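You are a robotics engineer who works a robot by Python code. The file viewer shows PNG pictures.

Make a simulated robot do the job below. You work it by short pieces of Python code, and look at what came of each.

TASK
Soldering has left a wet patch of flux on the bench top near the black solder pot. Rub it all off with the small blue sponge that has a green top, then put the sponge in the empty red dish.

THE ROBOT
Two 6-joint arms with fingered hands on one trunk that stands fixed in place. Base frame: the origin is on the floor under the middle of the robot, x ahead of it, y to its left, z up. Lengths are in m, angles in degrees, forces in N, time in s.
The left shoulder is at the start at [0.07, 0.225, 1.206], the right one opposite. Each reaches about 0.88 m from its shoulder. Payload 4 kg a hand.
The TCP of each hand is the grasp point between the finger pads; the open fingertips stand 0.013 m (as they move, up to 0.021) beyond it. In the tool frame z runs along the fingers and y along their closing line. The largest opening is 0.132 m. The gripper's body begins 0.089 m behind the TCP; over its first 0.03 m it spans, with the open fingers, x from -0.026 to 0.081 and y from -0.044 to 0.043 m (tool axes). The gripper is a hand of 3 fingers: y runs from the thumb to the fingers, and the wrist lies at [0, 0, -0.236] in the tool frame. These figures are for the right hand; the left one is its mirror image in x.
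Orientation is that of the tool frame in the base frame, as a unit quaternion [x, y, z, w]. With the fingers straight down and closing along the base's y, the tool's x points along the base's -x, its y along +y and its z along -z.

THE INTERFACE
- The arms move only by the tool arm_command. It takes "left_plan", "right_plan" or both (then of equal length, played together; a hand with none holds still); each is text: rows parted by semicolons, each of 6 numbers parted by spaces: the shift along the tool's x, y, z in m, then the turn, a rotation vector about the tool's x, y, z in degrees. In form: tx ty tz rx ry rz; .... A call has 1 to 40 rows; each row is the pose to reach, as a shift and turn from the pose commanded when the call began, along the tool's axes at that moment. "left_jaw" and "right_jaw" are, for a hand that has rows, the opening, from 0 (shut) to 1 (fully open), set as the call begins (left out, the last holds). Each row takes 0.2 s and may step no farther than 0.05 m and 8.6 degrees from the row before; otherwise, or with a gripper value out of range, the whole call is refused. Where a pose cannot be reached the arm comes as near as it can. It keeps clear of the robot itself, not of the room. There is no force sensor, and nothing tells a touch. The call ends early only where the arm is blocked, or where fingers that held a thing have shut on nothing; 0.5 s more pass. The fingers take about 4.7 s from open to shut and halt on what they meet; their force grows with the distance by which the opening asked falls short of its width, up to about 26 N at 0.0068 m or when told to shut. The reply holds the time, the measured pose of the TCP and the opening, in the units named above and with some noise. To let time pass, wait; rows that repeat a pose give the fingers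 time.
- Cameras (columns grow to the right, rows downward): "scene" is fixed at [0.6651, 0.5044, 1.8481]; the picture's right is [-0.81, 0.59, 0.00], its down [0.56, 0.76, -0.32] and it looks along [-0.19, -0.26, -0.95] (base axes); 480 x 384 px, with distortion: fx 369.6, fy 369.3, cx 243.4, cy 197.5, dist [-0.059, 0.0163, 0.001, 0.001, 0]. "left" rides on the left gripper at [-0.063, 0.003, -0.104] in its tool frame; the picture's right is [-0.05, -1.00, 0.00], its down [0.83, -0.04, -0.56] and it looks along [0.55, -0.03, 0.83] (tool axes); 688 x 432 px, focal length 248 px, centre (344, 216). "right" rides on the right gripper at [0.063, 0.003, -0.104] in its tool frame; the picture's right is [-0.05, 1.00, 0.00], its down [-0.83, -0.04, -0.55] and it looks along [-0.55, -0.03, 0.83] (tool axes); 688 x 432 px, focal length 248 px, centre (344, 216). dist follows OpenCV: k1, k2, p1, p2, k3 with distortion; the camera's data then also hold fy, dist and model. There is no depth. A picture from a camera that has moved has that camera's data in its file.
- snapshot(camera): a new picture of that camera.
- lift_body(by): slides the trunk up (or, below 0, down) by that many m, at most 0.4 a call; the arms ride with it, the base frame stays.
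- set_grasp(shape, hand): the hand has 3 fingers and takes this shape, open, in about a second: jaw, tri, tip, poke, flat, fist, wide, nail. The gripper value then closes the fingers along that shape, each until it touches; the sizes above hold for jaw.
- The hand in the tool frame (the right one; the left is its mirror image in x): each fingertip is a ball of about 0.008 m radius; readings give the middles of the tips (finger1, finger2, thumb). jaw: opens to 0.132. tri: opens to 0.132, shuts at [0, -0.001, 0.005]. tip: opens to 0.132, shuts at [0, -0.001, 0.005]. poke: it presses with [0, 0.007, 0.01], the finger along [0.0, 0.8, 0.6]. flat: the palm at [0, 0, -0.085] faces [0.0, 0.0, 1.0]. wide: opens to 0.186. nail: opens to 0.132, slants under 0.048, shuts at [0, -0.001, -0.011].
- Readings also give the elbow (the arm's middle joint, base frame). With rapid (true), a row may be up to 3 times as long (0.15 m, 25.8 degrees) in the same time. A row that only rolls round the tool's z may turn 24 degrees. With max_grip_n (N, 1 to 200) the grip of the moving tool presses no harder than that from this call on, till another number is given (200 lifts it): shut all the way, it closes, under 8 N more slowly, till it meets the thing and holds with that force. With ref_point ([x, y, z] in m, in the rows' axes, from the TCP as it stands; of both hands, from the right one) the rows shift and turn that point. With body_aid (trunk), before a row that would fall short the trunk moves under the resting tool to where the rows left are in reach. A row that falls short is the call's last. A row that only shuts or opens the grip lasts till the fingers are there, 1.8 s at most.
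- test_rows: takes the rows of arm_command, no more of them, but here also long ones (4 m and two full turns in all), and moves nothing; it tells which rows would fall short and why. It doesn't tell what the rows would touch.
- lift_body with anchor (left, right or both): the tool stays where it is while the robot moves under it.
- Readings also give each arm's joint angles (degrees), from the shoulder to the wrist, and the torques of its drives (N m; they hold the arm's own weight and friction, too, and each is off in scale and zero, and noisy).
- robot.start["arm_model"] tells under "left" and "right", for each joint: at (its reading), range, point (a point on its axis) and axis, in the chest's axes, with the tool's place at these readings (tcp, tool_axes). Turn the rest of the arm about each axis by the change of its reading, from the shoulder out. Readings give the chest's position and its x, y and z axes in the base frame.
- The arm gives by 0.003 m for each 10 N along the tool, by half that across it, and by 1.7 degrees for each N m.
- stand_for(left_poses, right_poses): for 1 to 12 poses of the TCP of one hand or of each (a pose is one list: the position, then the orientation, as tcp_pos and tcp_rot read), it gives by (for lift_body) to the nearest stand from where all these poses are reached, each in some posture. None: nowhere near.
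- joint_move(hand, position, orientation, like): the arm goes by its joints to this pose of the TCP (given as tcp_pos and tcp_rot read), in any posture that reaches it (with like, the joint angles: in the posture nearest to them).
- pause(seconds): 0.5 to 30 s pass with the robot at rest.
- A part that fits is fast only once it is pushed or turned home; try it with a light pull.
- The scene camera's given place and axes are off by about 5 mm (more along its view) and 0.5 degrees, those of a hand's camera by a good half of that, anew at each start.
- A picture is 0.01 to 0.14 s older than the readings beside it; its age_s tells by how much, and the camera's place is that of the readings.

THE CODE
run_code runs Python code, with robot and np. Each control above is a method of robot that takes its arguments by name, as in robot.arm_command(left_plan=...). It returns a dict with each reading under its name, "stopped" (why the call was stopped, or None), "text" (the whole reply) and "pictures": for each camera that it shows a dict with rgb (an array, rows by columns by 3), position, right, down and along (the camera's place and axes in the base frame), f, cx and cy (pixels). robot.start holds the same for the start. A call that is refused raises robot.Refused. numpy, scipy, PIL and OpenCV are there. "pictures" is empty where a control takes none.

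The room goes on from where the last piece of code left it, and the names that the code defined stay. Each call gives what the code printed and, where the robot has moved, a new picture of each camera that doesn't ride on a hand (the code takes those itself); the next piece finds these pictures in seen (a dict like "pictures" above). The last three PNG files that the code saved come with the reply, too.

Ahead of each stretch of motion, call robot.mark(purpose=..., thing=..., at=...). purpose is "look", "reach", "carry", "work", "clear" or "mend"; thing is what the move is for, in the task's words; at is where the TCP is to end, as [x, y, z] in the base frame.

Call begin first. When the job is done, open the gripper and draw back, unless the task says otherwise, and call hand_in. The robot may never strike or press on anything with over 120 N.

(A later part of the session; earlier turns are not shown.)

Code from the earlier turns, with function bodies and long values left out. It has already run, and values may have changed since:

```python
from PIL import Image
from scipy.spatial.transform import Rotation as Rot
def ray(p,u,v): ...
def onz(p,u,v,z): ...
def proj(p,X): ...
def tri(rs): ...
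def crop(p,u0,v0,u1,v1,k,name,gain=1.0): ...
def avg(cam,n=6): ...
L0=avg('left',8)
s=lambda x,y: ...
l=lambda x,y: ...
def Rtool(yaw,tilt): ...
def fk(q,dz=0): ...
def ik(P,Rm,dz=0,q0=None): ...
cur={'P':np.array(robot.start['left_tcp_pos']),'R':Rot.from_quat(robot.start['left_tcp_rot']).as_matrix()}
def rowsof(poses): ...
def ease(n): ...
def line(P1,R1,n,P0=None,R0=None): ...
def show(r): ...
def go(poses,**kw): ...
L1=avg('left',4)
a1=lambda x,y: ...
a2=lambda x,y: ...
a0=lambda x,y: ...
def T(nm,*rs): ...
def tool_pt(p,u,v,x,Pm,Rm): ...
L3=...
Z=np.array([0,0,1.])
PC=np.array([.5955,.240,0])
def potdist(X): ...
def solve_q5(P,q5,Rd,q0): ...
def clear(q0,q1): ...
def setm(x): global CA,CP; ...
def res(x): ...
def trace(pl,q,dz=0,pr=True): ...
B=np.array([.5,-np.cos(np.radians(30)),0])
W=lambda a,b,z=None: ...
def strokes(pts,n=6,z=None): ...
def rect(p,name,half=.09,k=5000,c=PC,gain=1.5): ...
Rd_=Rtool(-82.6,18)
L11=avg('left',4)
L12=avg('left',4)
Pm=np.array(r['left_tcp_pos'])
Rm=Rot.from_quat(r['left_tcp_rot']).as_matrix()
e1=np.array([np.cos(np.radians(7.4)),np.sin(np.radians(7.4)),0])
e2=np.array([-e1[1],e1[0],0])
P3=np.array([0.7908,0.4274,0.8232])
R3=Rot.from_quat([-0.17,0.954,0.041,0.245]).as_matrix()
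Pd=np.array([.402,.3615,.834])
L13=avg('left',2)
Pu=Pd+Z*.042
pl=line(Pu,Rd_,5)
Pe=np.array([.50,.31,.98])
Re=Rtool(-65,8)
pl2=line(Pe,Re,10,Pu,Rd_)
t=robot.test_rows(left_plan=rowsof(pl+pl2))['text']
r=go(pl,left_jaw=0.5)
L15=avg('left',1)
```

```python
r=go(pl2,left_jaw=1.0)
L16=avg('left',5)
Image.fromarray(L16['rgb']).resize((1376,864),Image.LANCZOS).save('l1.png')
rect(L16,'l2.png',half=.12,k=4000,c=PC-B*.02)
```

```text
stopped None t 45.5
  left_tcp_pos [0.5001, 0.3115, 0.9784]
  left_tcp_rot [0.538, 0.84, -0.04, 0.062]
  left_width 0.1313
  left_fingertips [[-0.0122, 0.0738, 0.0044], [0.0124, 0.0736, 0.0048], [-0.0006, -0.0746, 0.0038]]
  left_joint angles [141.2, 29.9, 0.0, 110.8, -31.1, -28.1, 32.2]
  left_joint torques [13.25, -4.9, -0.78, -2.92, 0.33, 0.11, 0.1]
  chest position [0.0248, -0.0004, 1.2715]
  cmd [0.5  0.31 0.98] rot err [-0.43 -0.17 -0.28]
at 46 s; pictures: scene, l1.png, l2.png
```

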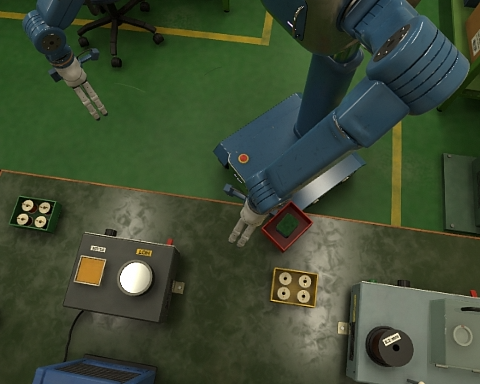

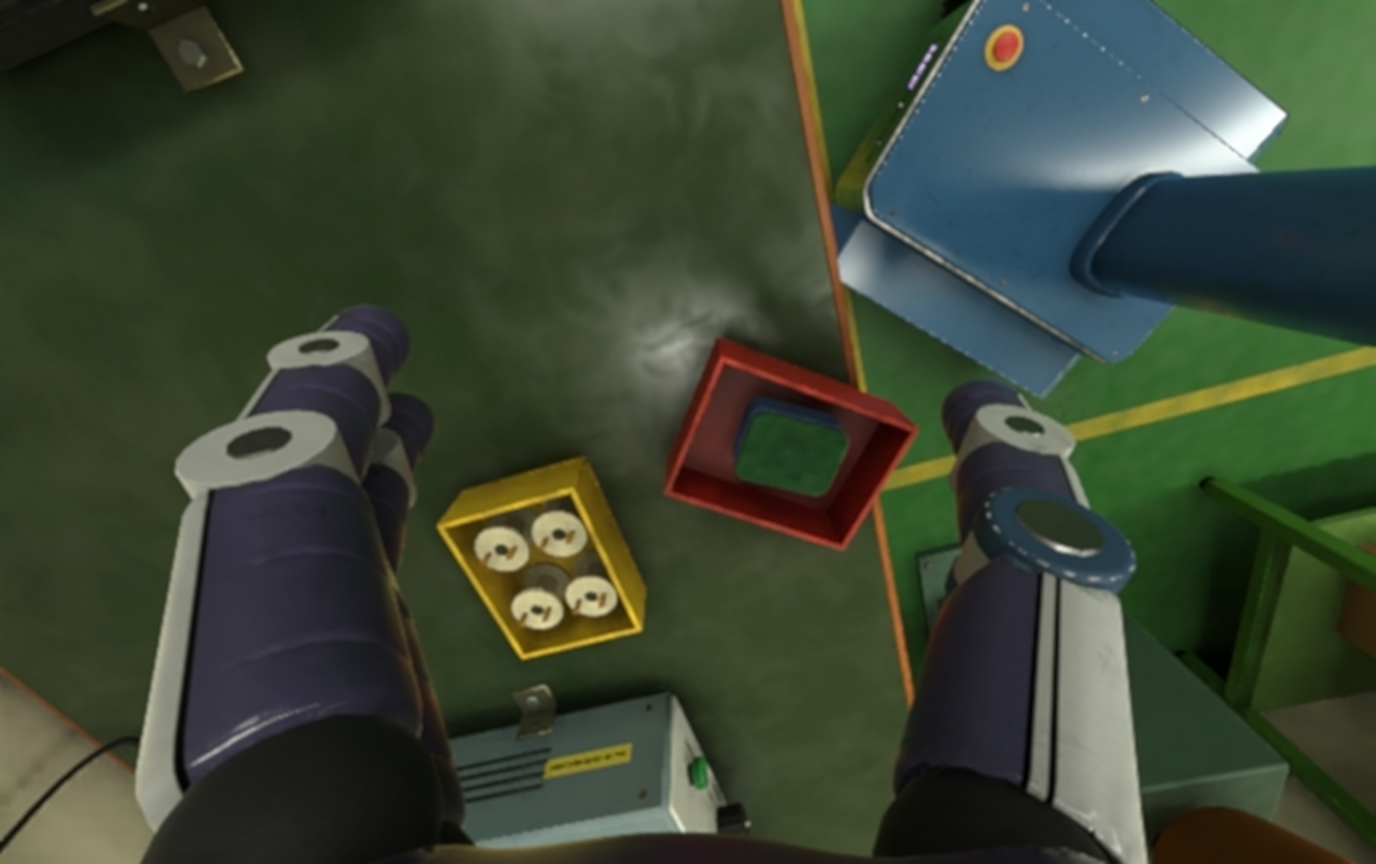

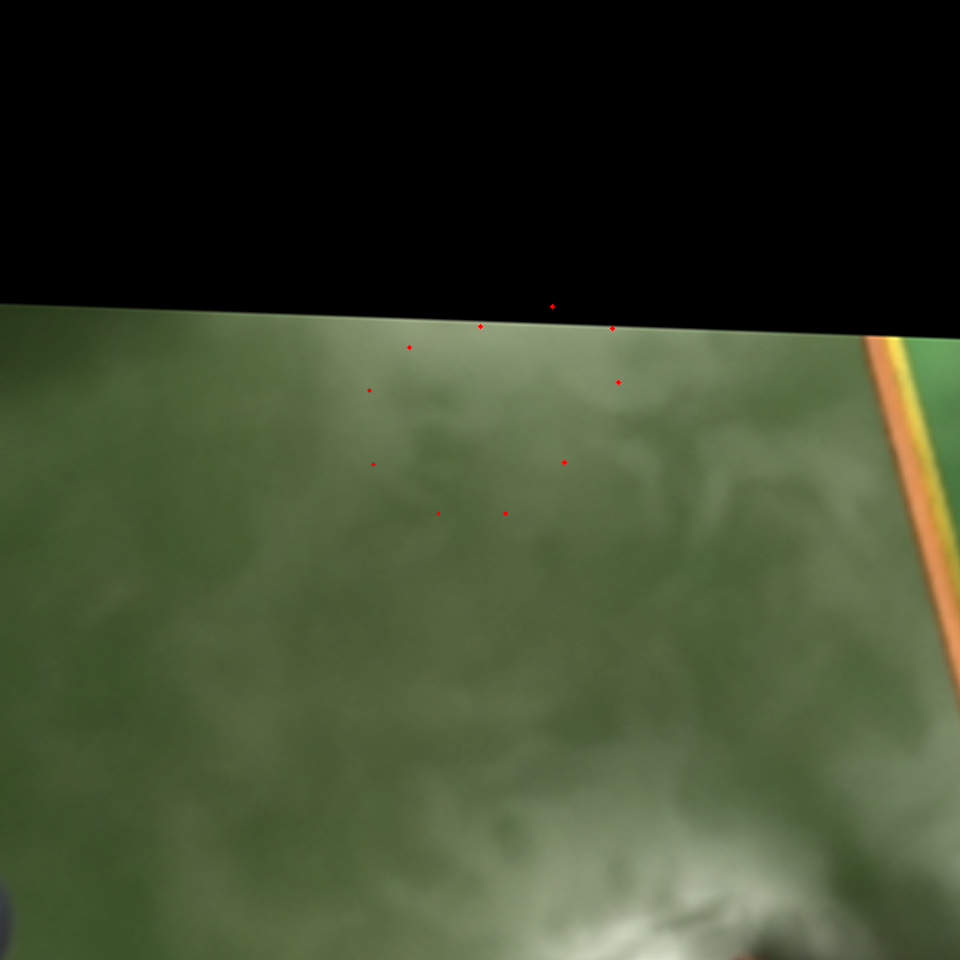

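Request:
hand_in()

```text
Handed in.
```

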